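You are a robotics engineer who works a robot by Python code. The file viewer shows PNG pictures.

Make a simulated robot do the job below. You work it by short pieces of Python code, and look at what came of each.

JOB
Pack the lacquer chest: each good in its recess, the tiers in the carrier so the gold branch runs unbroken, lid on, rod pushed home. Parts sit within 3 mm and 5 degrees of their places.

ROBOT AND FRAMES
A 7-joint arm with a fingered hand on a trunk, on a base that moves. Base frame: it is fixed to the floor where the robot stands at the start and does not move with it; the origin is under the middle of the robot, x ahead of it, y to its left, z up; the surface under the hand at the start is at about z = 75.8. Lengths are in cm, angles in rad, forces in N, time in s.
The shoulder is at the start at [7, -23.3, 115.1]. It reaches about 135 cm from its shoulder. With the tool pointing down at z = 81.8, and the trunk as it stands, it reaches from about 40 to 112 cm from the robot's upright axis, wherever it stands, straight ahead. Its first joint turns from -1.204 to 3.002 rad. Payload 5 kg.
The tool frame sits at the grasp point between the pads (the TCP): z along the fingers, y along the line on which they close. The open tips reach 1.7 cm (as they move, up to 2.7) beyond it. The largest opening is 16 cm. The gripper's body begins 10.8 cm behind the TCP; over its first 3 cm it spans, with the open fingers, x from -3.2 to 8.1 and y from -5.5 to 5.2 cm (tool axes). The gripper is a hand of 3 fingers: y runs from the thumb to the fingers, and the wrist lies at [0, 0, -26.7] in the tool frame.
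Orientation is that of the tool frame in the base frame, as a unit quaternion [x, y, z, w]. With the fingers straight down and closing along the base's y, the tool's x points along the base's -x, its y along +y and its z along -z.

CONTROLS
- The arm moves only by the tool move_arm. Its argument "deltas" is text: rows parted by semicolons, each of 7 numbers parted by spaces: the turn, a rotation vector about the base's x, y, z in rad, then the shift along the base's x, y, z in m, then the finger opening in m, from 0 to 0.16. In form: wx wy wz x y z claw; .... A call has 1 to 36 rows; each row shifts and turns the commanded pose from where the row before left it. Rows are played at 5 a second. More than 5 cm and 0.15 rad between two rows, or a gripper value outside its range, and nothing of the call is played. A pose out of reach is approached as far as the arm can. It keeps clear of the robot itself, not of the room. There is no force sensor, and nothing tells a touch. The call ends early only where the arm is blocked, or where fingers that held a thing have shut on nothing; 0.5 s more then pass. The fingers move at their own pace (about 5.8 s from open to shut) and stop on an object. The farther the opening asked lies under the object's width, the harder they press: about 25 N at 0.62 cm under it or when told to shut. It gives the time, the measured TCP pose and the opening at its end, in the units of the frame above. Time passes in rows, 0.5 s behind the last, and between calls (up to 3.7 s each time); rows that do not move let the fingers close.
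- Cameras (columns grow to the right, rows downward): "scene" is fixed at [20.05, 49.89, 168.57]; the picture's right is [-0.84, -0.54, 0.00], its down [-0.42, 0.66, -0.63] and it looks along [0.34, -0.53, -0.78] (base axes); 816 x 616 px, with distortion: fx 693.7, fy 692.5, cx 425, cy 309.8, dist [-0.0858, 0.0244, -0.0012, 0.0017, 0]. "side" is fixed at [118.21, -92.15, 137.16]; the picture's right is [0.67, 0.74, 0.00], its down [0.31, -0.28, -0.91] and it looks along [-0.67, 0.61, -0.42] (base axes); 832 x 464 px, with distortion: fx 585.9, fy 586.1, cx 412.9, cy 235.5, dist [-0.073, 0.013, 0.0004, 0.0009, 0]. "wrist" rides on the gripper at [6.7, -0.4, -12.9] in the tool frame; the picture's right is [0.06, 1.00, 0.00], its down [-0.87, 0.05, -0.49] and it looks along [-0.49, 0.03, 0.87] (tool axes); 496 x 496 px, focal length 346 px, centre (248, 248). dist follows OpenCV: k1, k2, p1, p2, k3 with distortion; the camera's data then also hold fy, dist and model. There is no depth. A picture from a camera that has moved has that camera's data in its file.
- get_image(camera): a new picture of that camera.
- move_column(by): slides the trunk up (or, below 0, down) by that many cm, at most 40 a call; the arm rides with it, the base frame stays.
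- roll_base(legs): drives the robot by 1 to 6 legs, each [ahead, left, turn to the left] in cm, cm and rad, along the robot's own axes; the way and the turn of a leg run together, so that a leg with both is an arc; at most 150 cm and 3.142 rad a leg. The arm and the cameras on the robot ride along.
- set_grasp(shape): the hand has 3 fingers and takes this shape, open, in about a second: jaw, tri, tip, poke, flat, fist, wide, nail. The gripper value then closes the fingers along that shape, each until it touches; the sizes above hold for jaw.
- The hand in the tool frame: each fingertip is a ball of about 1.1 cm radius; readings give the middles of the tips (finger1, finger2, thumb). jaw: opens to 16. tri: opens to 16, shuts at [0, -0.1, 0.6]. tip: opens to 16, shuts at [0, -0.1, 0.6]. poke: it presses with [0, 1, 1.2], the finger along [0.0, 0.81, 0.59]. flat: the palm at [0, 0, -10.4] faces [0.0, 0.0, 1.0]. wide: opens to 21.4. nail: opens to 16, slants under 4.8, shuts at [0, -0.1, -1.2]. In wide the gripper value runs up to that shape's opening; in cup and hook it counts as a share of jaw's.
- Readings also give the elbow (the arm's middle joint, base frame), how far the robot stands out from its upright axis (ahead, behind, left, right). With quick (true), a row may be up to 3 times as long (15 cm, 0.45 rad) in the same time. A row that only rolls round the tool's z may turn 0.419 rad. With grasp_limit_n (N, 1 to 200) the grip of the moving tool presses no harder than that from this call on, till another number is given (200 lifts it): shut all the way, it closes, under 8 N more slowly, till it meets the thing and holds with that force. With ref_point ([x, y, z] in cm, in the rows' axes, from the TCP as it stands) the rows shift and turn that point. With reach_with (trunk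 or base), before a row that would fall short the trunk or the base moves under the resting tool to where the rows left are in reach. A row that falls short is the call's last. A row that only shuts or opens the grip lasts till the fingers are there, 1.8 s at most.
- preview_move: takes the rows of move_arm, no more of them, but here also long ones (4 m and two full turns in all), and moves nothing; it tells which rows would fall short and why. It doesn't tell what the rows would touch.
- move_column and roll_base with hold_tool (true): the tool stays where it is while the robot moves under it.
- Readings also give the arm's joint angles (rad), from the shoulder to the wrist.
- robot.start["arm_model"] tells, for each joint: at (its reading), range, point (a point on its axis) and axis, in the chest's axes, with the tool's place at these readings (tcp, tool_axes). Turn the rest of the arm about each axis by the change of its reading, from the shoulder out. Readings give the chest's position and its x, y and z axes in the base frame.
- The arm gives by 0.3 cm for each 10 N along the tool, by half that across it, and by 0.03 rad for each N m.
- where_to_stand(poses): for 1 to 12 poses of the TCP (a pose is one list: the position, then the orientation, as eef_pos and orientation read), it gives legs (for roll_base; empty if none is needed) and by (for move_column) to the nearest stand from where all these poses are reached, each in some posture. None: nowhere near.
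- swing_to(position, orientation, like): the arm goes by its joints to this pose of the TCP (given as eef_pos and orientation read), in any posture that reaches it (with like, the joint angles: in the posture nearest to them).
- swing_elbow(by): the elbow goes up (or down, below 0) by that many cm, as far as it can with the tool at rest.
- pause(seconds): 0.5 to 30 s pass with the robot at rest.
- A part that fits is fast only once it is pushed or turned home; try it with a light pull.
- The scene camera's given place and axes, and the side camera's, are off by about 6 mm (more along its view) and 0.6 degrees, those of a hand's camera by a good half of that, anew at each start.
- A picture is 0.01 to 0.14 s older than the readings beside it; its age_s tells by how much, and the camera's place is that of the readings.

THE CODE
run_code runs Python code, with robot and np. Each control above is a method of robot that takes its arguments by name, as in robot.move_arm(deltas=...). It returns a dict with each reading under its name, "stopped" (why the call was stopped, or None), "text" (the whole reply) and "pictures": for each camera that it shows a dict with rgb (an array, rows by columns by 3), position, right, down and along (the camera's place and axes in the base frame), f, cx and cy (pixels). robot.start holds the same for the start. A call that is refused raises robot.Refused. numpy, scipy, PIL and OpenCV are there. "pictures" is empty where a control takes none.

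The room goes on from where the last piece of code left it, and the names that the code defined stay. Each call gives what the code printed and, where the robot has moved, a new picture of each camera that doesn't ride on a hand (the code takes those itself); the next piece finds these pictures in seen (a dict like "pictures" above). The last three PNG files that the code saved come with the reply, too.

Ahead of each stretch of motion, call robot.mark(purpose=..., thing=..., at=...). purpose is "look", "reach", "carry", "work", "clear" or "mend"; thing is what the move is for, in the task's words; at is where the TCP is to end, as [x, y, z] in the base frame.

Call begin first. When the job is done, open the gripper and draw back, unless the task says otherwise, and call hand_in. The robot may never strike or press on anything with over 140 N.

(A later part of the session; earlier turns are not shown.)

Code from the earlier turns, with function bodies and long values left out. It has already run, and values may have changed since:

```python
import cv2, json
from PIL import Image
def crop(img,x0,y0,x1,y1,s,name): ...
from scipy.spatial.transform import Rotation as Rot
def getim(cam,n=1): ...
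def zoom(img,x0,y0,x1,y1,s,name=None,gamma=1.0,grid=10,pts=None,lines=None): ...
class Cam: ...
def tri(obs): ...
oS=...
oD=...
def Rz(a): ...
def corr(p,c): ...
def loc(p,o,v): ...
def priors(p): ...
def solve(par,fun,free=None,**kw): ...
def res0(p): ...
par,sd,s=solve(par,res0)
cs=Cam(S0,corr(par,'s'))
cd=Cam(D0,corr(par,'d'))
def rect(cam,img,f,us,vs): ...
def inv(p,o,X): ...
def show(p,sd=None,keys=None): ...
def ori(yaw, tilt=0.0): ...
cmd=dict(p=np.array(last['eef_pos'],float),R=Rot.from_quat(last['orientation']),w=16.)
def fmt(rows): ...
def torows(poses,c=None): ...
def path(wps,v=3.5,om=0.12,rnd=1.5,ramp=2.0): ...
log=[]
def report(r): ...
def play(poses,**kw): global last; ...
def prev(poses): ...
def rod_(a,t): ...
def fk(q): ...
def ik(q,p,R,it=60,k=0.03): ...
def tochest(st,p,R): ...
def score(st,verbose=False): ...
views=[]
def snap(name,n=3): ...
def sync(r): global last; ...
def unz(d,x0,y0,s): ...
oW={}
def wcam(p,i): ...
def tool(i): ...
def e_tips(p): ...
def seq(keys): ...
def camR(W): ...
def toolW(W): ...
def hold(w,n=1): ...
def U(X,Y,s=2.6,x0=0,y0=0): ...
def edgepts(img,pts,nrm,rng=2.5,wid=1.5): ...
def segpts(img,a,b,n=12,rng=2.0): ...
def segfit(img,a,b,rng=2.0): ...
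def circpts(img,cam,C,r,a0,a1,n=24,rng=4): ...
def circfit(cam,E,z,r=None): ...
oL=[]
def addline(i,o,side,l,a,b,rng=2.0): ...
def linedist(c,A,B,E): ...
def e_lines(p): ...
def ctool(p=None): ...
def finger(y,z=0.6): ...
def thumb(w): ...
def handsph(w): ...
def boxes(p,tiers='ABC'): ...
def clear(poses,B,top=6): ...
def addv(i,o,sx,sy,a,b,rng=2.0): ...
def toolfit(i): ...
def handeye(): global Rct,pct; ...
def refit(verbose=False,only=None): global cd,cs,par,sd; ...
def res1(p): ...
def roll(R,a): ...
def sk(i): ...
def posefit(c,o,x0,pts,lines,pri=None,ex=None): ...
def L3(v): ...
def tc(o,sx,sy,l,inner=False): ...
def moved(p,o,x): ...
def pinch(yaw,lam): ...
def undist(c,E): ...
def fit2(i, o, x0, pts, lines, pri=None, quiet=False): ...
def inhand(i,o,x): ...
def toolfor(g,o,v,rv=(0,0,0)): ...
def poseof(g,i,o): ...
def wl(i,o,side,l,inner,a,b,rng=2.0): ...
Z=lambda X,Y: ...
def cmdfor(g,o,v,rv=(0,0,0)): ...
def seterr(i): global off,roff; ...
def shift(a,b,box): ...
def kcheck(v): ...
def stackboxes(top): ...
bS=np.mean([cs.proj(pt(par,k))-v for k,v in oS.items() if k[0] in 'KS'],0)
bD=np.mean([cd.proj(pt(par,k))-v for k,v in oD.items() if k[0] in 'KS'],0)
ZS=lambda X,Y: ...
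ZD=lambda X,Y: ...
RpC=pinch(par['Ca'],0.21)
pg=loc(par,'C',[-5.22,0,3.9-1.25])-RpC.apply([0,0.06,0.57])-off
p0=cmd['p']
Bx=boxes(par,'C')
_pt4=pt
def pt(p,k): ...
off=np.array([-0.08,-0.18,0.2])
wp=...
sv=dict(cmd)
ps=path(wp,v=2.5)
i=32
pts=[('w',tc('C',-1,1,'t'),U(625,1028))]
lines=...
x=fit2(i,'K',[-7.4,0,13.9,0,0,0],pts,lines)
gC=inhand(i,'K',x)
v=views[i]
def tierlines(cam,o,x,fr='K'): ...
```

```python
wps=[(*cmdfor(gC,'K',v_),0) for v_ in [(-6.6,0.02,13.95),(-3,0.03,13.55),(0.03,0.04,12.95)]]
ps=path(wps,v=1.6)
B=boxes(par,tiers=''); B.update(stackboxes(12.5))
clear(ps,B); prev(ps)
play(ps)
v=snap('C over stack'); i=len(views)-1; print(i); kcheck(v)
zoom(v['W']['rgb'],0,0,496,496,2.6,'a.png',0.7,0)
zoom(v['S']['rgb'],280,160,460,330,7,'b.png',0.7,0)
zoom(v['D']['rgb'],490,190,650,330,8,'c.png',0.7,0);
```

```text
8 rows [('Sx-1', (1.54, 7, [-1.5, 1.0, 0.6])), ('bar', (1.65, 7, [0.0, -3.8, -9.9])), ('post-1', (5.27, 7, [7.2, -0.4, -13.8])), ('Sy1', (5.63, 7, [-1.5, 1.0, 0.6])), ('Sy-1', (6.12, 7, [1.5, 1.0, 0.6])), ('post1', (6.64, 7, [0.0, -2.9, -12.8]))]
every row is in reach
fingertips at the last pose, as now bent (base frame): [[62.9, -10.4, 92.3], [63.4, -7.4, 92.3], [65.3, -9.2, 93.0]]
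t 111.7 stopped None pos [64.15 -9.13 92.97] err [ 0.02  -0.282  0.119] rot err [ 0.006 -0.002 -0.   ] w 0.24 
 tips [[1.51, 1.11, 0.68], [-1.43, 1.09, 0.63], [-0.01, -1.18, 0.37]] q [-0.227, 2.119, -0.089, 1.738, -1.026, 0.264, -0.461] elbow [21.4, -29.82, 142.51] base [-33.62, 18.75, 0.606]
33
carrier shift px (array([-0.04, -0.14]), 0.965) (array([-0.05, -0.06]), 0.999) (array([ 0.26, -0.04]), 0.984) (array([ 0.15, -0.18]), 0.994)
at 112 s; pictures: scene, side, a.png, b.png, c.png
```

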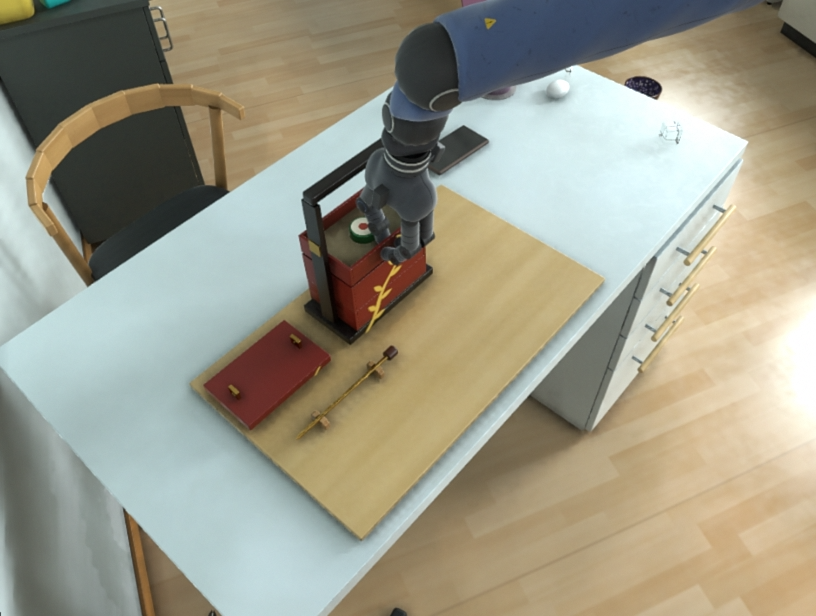

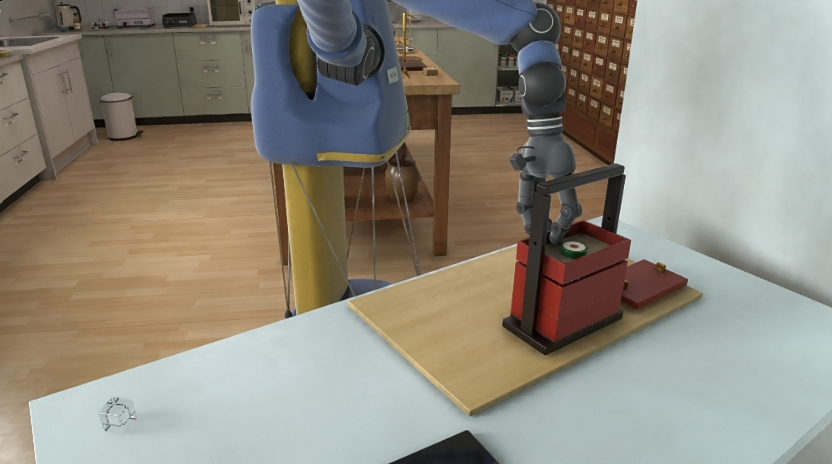

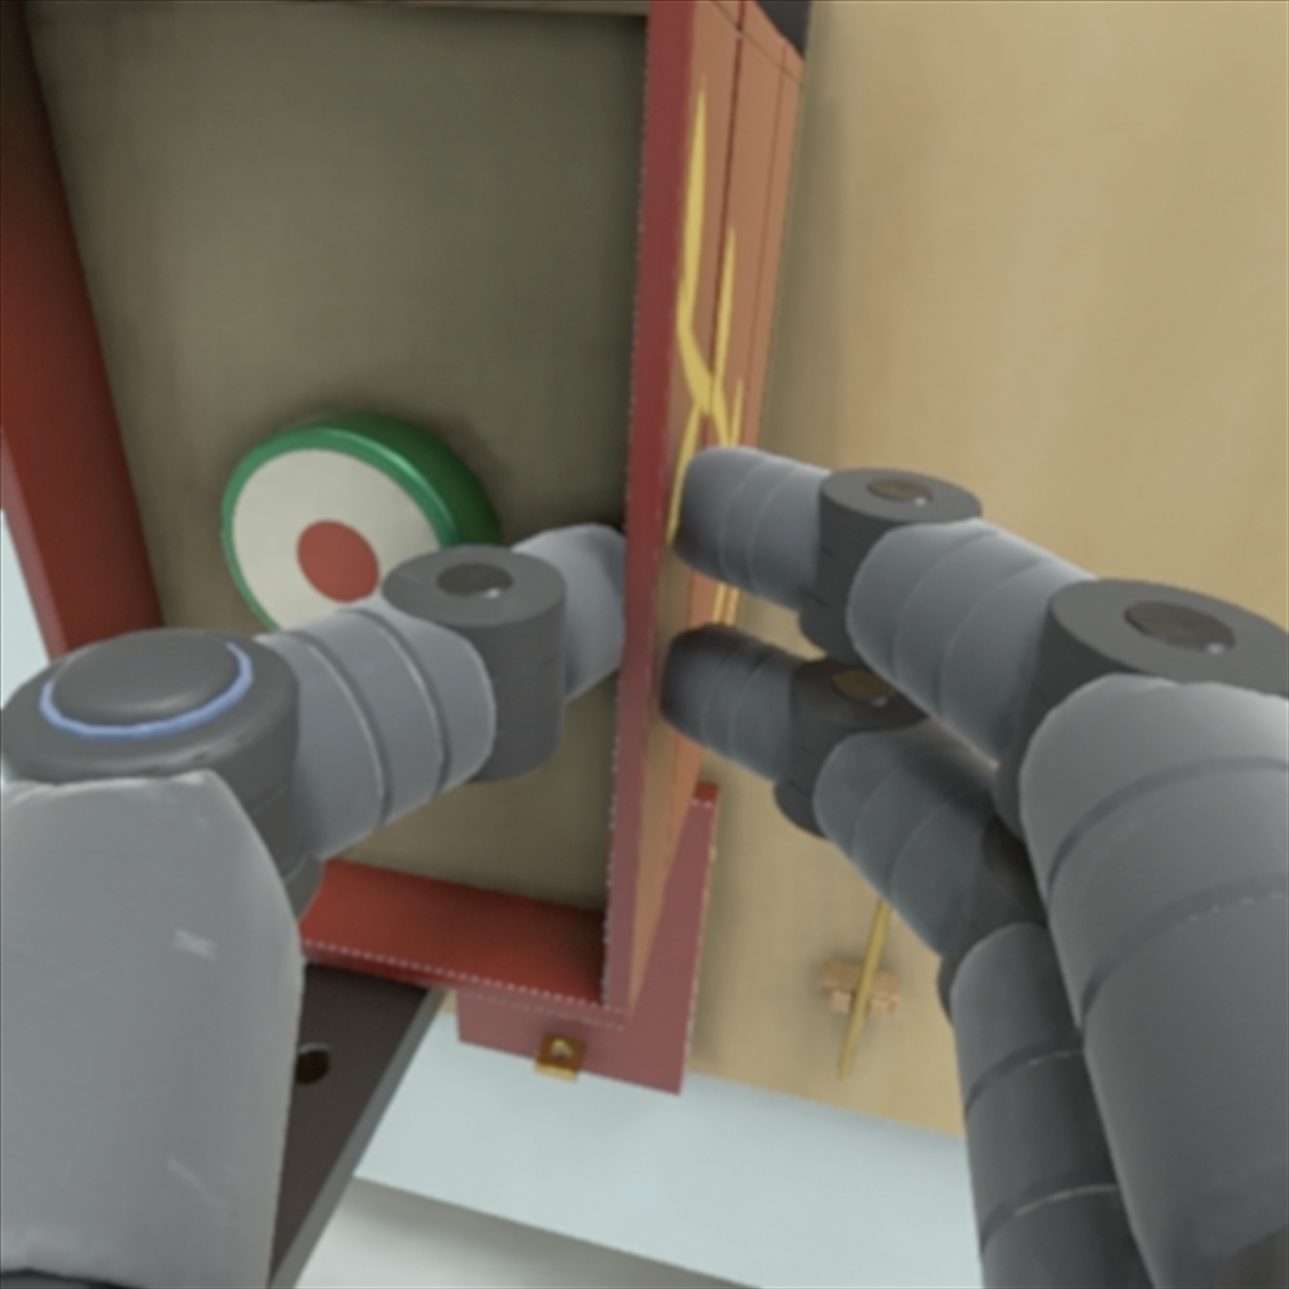

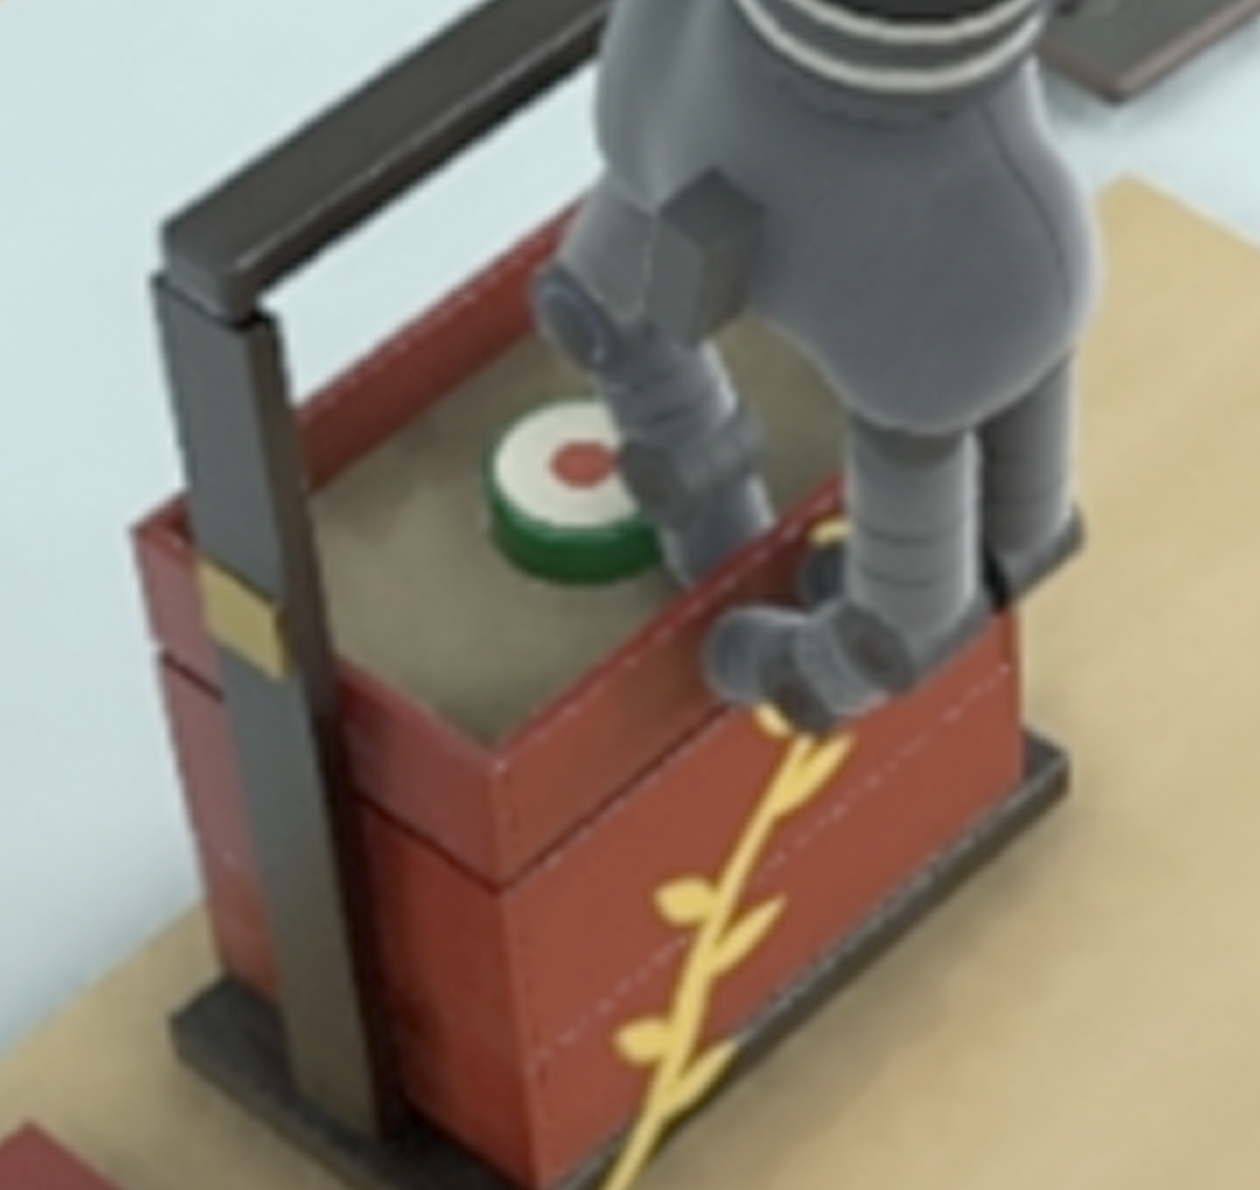

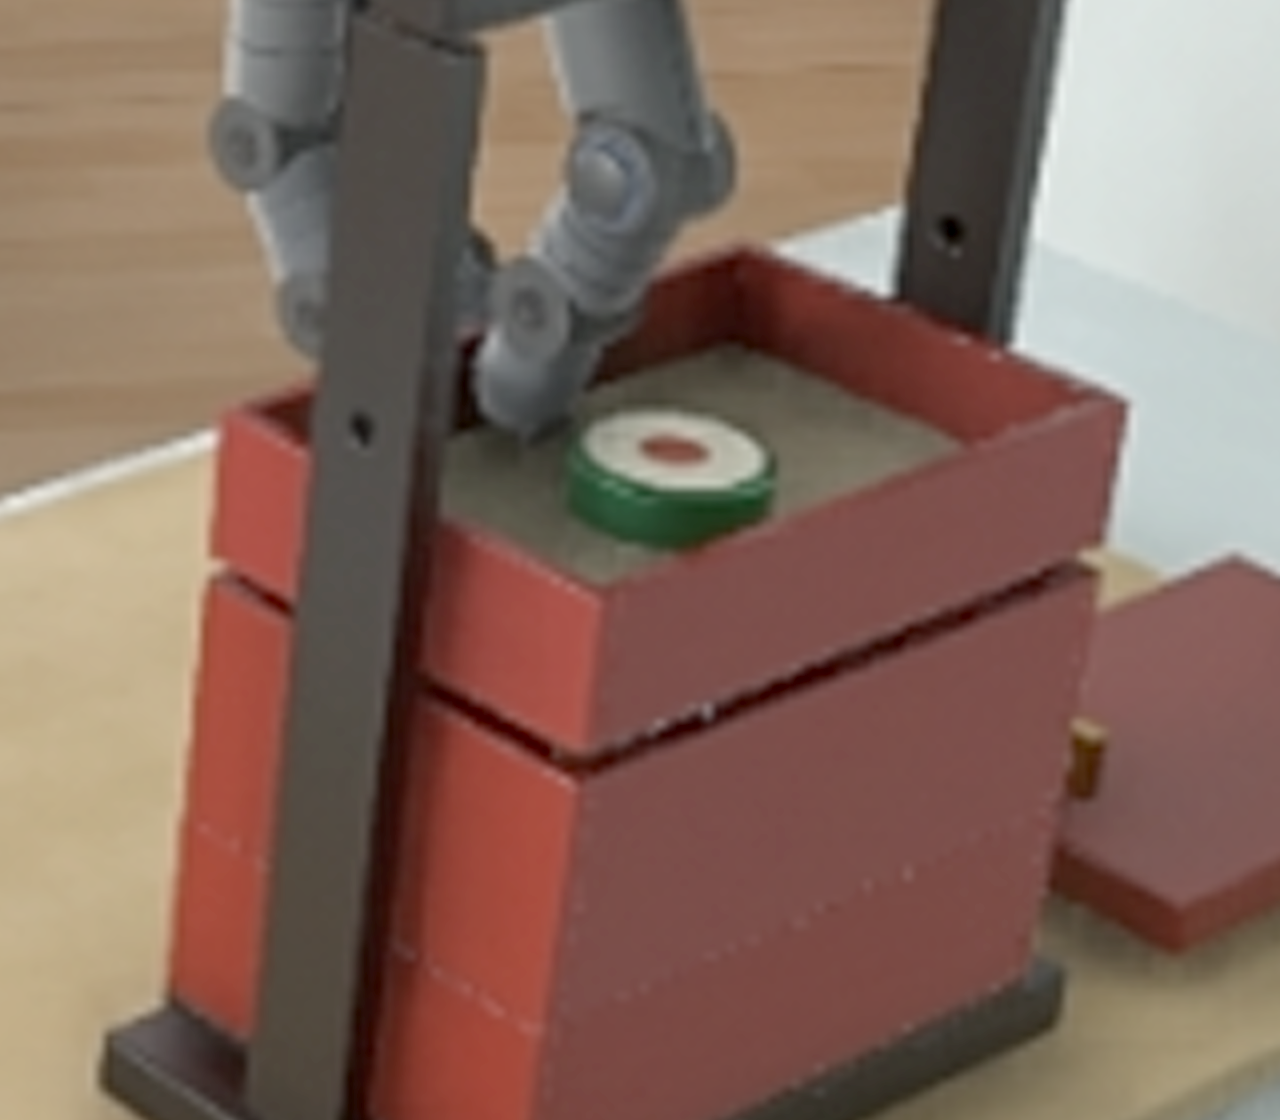

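```python
i=33; v=views[i]
oW[i]=unz({('L',-1,1,'t'):(680,1094),('L',1,1,'t'):(459,1041)},0,0,2.6)
# local bias from seated A's rim
bD2=np.mean([cd.proj(pt(par,('SA',*k)))-U(*uv,8,490,190) for k,uv in {(-1,-1,'t'):(211,578),(1,-1,'t'):(578,782),(1,1,'t'):(1100,571)}.items()],0)
bS2=np.mean([cs.proj(pt(par,('SA',*k)))-U(*uv,7,280,160) for k,uv in {(1,1,'t'):(158,657),(-1,1,'t'):(503,897)}.items()],0)
print(bD2,bS2)
pts=[('w',tc('C',-1,1,'t'),U(625,1028))]
for k,uv in {(1,1,'t'):(130,527),(1,1,'b'):(155,638),(-1,1,'t'):(498,771),(-1,1,'b'):(501,878)}.items(): pts.append(('s',tc('C',*k),U(*uv,7,280,160)+bS2))
for k,uv in {(-1,-1,'t'):(221,415),(-1,-1,'b'):(211,555),(1,-1,'t'):(604,598),(1,-1,'b'):(588,752),(-1,1,'t'):(743,244),(1,1,'t'):(1128,403),(1,1,'b'):(1108,538)}.items(): pts.append(('d',tc('C',*k),U(*uv,8,490,190)+bD2))
lines=[wl(i,'C','-x','t',True,(647,40),(624,515)),wl(i,'C','-x','t',True,(616,700),(603,990)),wl(i,'C','+x','b',True,(31,30),(165,620)),wl(i,'C','+x','t',False,(3,525),(44,660)),wl(i,'C','+y','b',True,(345,861),(595,912)),wl(i,'C','+y','t',False,(465,996),(615,1026))]
print(poseof(gC,i,'K'))
x=fit2(i,'K',[0,0,13,0,0,0],pts,lines)
w=wcam(par,i)
zoom(v['W']['rgb'],240,0,330,180,7,'a.png',0.7,0,pts=[w.proj(pt(par,k)) for k in [('SA',-1,-1,'t'),('SA',-1,-1,'b'),('S',-1,-1,'b')]])
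zoom(v['D']['rgb'],505,230,645,330,10,'c.png',0.7,0);
```

```text
[-0.259  0.647] [-0.109  0.382]
[ 0.019  0.    12.943  0.    -0.004 -0.001]
pose [ 0.042  0.081 12.796  0.002 -0.01   0.003] sd [0.03  0.033 0.029 0.003 0.003 0.002] 
res [ 1.2  0.8  0.8 -0.7 -0.6 -0.8 -2.7  0.6  0.3  1.3  0.3 -1.9 -0.1 -0.3 -0.5  0.  -1.1  0.3  0.6 -2.3  0.8 -2.2 -0.3  0.3 -0.6 -0.3 -0.4  0.5  1.  -0.  -0.1
 -0.5  0.5  1.  -1.2 -2.7  1.   1.5 -0.5  0.8  0.4 -1.3  1.1 -1.2  0.8 -0.7]
at 112 s; pictures: a.png, c.png
```

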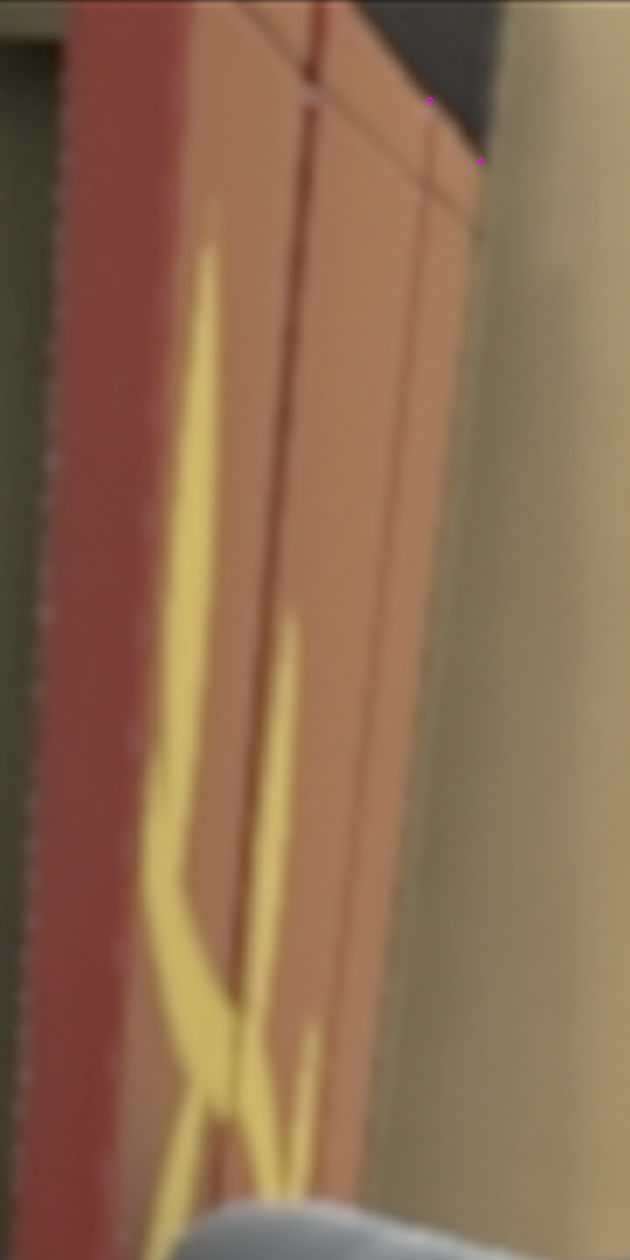

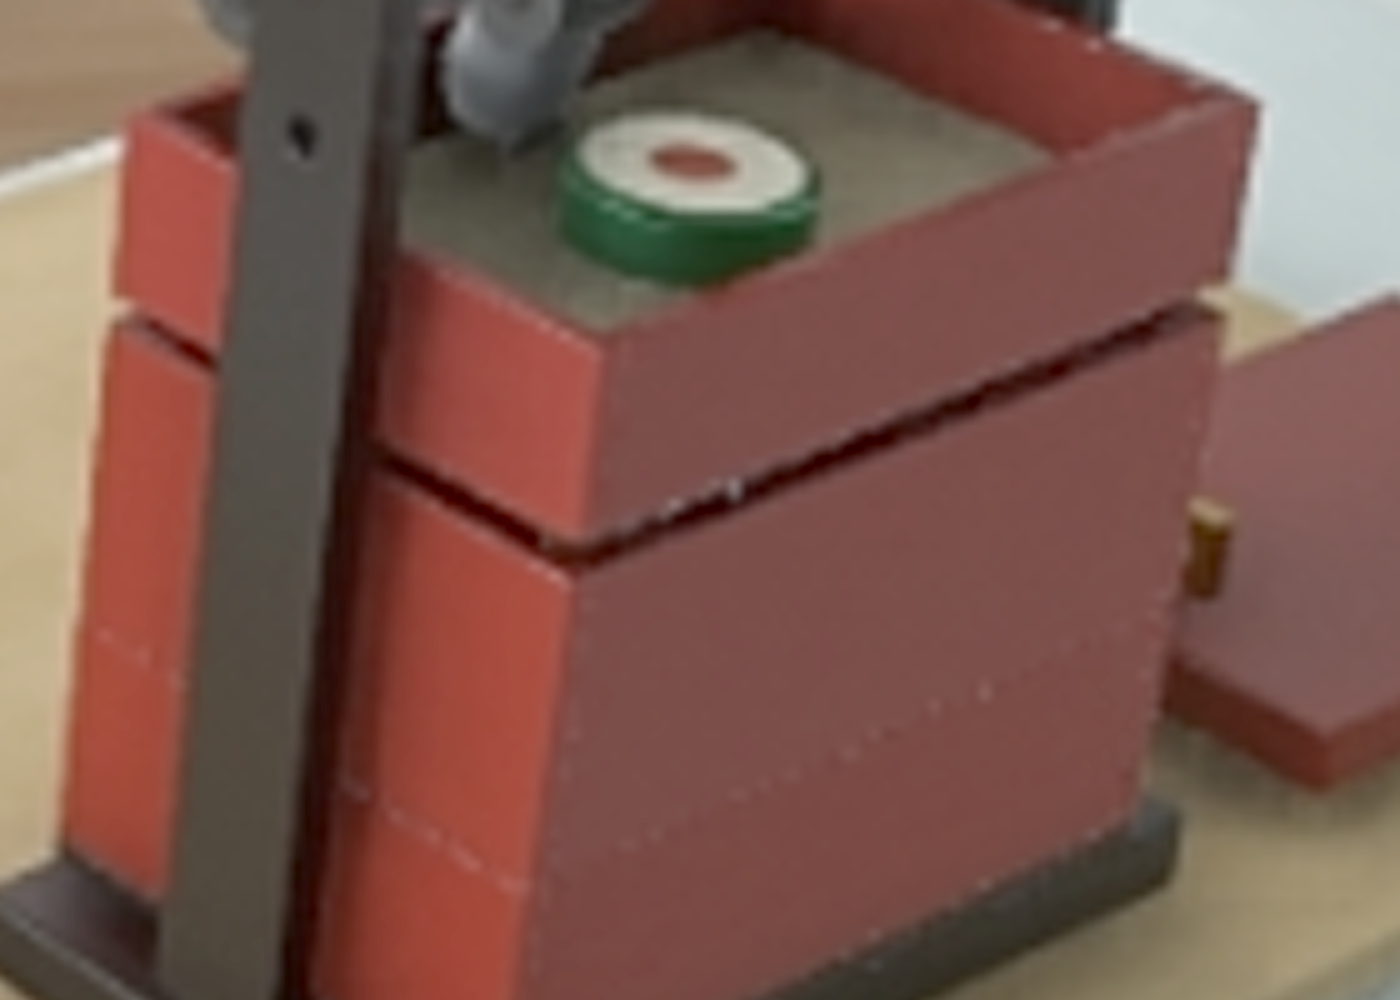

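```python
p0=cmd['p'].copy(); R0c=cmd['R']
dR=lambda f:Rot.from_rotvec(L3([0,0.005*f,0]))*R0c
ps=[(p0+L3([0,-0.01*f,-0.76*f]),dR(f),0) for f in (0.3,0.6,0.85,1.0)]
play(ps)
v=snap('C seated'); i=len(views)-1; print(i); kcheck(v); print(poseof(gC,i,'K'))
zoom(v['W']['rgb'],0,0,496,496,2.6,'a.png',0.7,0)
zoom(v['S']['rgb'],280,180,460,350,7,'b.png',0.7,0)
zoom(v['D']['rgb'],505,230,645,330,10,'c.png',0.7,0);
```

```text
t 112.8 stopped None pos [64.04 -9.04 92.6 ] err [-0.088 -0.182  0.509] rot err [ 0.006 -0.004 -0.001] w 0.28 
 tips [[1.51, 1.11, 0.68], [-1.43, 1.09, 0.63], [-0.01, -1.18, 0.37]] q [-0.237, 2.115, -0.086, 1.737, -1.023, 0.262, -0.459] elbow [21.92, -29.81, 142.49] base [-33.62, 18.75, 0.605]
34
carrier shift px (array([-0.03, -0.05]), 0.984) (array([-0.04, -0.07]), 0.999) (array([ 0.25, -0.06]), 0.984) (array([ 0.11, -0.16]), 0.994)
[-0.076 -0.088 12.576  0.001 -0.002  0.001]
at 113 s; pictures: scene, side, a.png, b.png, c.png
```

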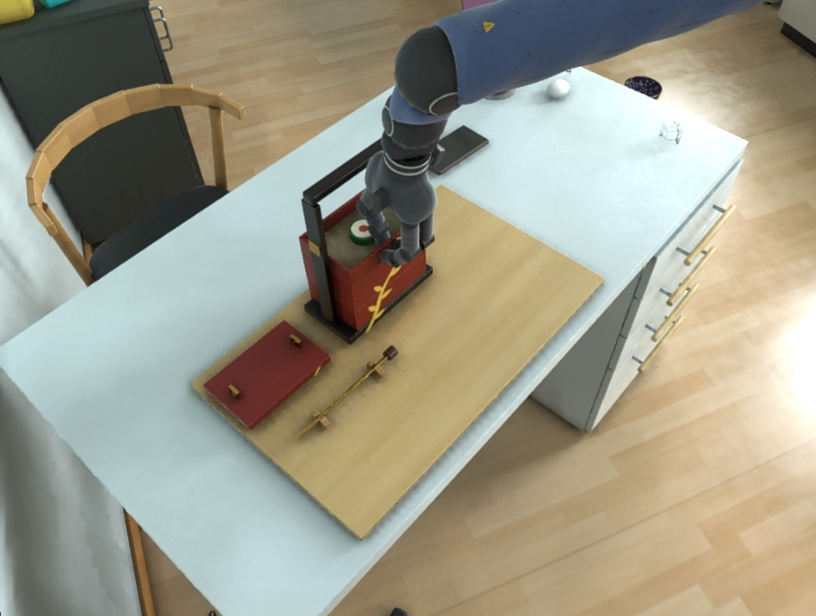

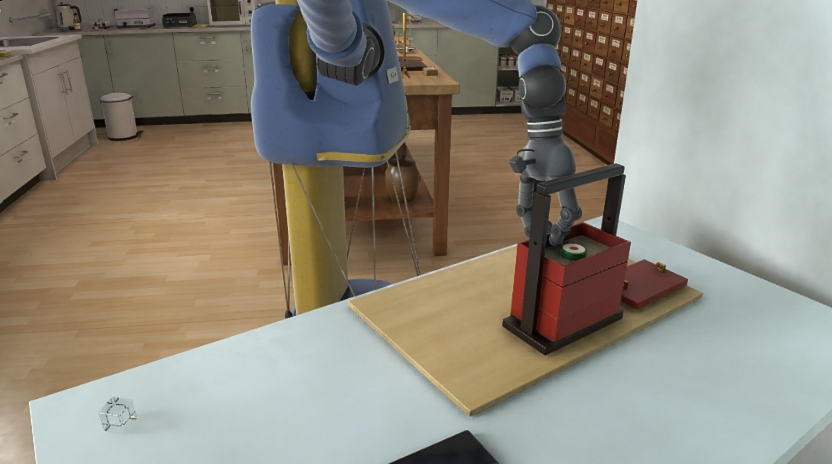

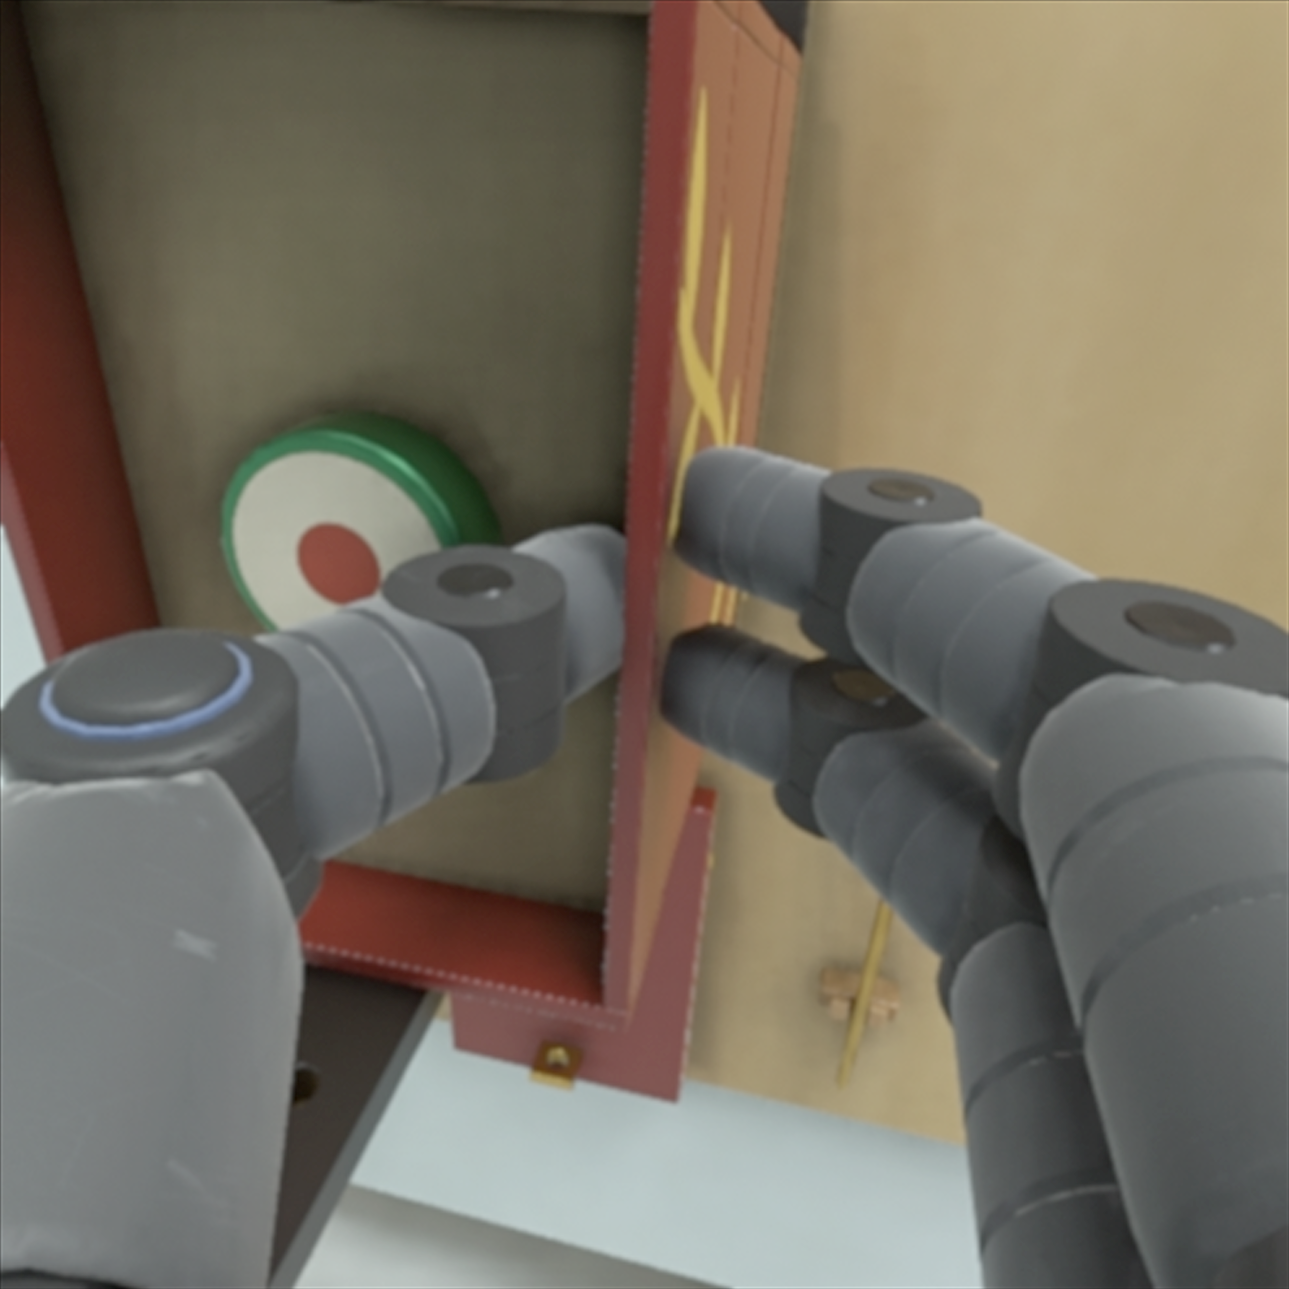

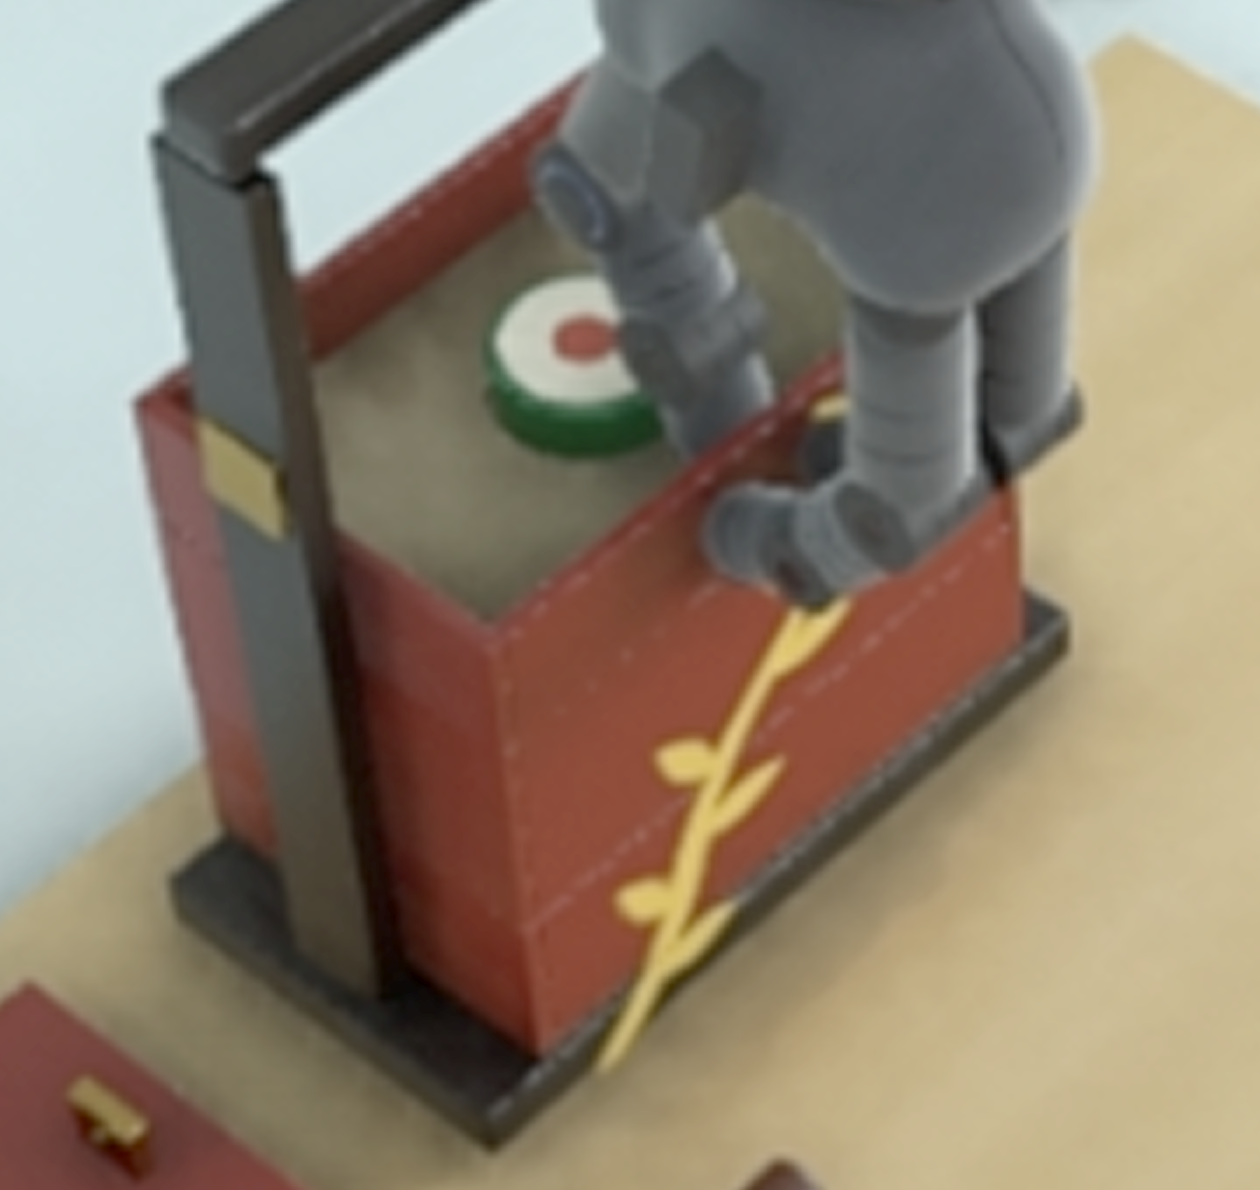

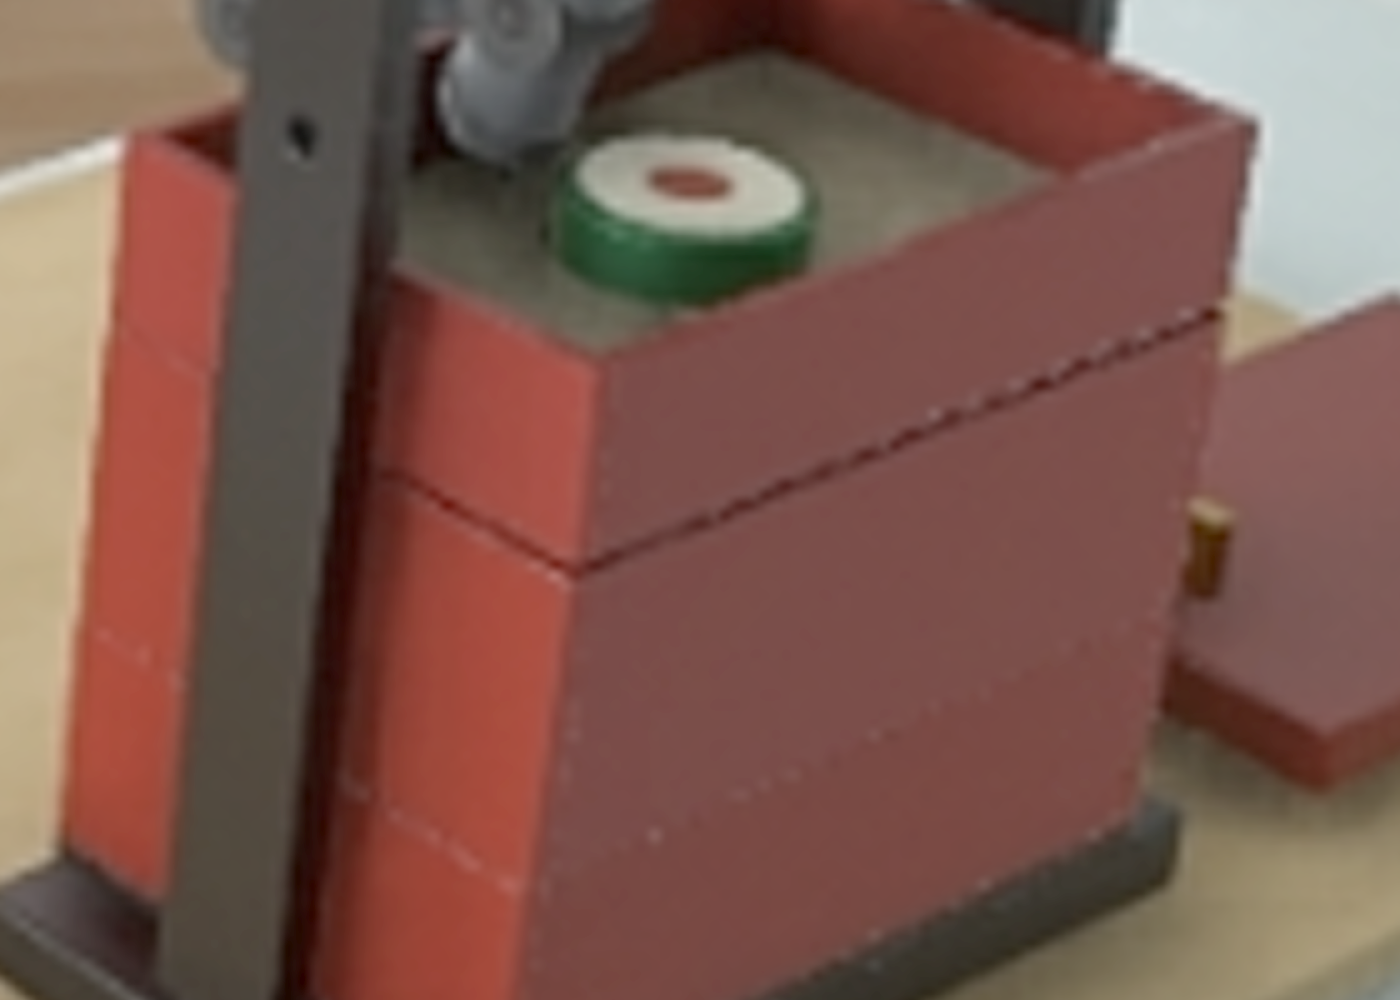

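```python
print([(j,v['name'],round(v['cmd']['w'],1)) for j,v in enumerate(views)])
print({k:round(float(x),3) for k,x in par.items() if not k[-1].isdigit()})
print(inv(par,'K',cmd['p']), inv(par,'K',loc(par,'L',[0,0,0])))
for c,r in log:
    if c['w']>9: print(c['w'], {k:r[k] for k in r if 'tip' in k or 'open' in k or 'grip' in k})
```

```text
[(0, 'start', 16.0), (1, 'stand', 16.0), (2, 'over tin', 7.0), (3, 'tin gripped', 3.2), (4, 'tin over C', 3.2), (5, 'tin in C', 3.2), (6, 'over bottle', 4.8), (7, 'bottle gripped', 1.6), (8, 'bottle over A', 1.6), (9, 'bottle in A', 1.6), (10, 'over bar', 10.9), (11, 'bar gripped', 9.0), (12, 'bar over B', 9), (13, 'bar at mouth', 9), (14, 'bar in', 9), (15, 'wide over B', 21.0), (16, 'around B', 18.7), (17, 'B gripped', 16.0), (18, 'B lifted', 16), (19, 'B astride', 2.2), (20, 'B pinched', 0.0), (21, 'B lifted 2', 0), (22, 'B before posts', 0), (23, 'B above seat', 0), (24, 'B seated', 0), (25, 'B seated 2', 0), (26, 'B released', 2.2), (27, 'A astride', 1.8), (28, 'A before posts', 0), (29, 'A above seat', 0), (30, 'A seated', 0), (31, 'C astride', 1.6), (32, 'C before posts', 0), (33, 'C over stack', 0), (34, 'C seated', 0)]
{'zm': 77.065, 'tm': 1.358, 'W': 10.893, 'Ln': 16.888, 'foot': 0.389, 'hA': 5.931, 'hB': 4.53, 'hC': 3.517, 'hL': 1.335, 'Ax': 44.774, 'Ay': -25.624, 'Aa': -0.14, 'Bx': 47.6, 'By': -5.328, 'Ba': -0.14, 'Cx': 50.241, 'Cy': 15.221, 'Ca': -0.14, 'Lx': 72.583, 'Ly': 13.013, 'La': -0.138, 'Mx': 59.432, 'My': -6.994, 'Ma': -0.139, 'MW': 37.698, 'ML': 61.646, 'Kx': 69.38, 'Ky': -9.85, 'Ka': -0.14, 'KW': 10.785, 'KL': 20.596, 'Kh': 1.454, 'TW': 1.917, 'TL': 19.295, 'Th': 28.792, 'Gx': 56.566, 'Gy': -30.146, 'Gh': 2.161, 'Fx': 62.826, 'Fy': -23.681, 'Fh': 4.637, 'Hx': 66.796, 'Hy': -33.75, 'Ha': -1.218, 'HW': 3.338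, 'HL': 9.932, 'Hh': 2.403, 'rW': 3.511, 'rL': 10.152, 'ins': 1.581, 'wall': 0.511, 'PW': 2.77, 'Pi': 8.814, 'Po': 9.734, 'Kr': 2.073, 'S_x': 0.016, 'S_y': 0.027, 'SA_x': 0.07, 'SA_y': 0.04}
[-5.339  0.251 15.026] [-0.011 23.086  0.   ]
10.9 {'fingertips': [[1.55, 6.41, 0.71], [-1.5, 6.36, 0.67], [-0.01, -6.53, 0.48]]}
10.15 {'fingertips': [[1.47, 6.02, 0.76], [-1.51, 6.08, 0.74], [0.01, -6.32, 0.46]]}
13 {'fingertips': [[1.52, 7.5, 0.58], [-1.46, 7.45, 0.59], [-0.03, -7.65, 0.49]]}
18.0 {'fingertips': [[1.47, 9.93, 0.12], [-1.53, 9.86, 0.21], [-0.01, -9.81, -0.05]]}
18.7 {'fingertips': [[1.51, 10.36, -0.18], [-1.52, 10.39, -0.2], [0.05, -10.66, -0.28]]}
16.0 {'fingertips': [[1.59, 9.47, 0.31], [-1.49, 9.52, 0.33], [0.03, -9.5, 0.15]]}
16 {'fingertips': [[1.54, 9.56, 0.42], [-1.46, 9.38, 0.43], [0.01, -9.4, 0.36]]}
18.0 {'fingertips': [[1.56, 10.05, 0.23], [-1.53, 10.02, -0.02], [0.0, -10.12, -0.08]]}
at 113 s; pictures: none, as the robot has not moved
```

```python
for w in (9,12.8,14.5):
    print(w,np.round(finger(w/2+1.03),2).tolist(),np.round(thumb(w),2).tolist())
ims=[]
for j in (31,32,33,34,29,28,27):
    try:
        c=wcam(par,j)
    except Exception as e:
        print(j,e); continue
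    for sy in(-1,1):
        u=c.proj(loc(par,'L',[0,sy*6.3,2.8]))
        if 15<u[0]<480 and 15<u[1]<480:
            P=[c.proj(loc(par,'L',[sx*1.0,sy*6.3+t*.3,z])) for sx in(-1,1) for t in(-1,1) for z in(1.72,3.68)]
            im=zoom(views[j]['W']['rgb'],u[0]-20,u[1]-20,int(u[0]-20)+40,int(u[1]-20)+40,10,None,0.7,10,pts=P); cv2.putText(im,f'{j} {sy}',(200,390),0,0.8,(255,255,255),2); ims.append(im)
while len(ims)%3: ims.append(ims[0]*0)
Image.fromarray(np.vstack([np.hstack(ims[k:k+3]) for k in range(0,len(ims),3)])).save('a.png')
v=views[34]
P=[loc(par,'L',[sx*1.0,sy*6.3+t*.3,z]) for sy in(-1,1) for sx in(-1,1) for t in(-1,1) for z in(3.68,)]
zoom(v['S']['rgb'],195,310,345,440,8,'b.png',0.7,10,pts=[cs.proj(p) for p in P]);
zoom(views[1]['D']['rgb'],0,0,832,464,1.6,'c.png',0.7,0);
```

```text
9 [[3.4, -10.9], [7.05, -5.81], [6.8, -1.71], [5.53, 0.6]] [[-3.55, -10.75], [-7.1, -5.8], [-6.48, -1.75], [-5.7, 0.5]]
12.8 [[3.4, -10.9], [7.36, -6.05], [7.96, -1.99], [7.43, 0.6]] [[-3.55, -10.75], [-7.05, -5.75], [-7.75, -1.75], [-7.6, 0.5]]
14.5 [[3.4, -10.9], [7.32, -6.02], [8.34, -2.04], [8.28, 0.6]] [[-3.55, -10.75], [-7.02, -5.72], [-8.2, -1.78], [-8.45, 0.5]]
at 113 s; pictures: a.png, b.png, c.png
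```

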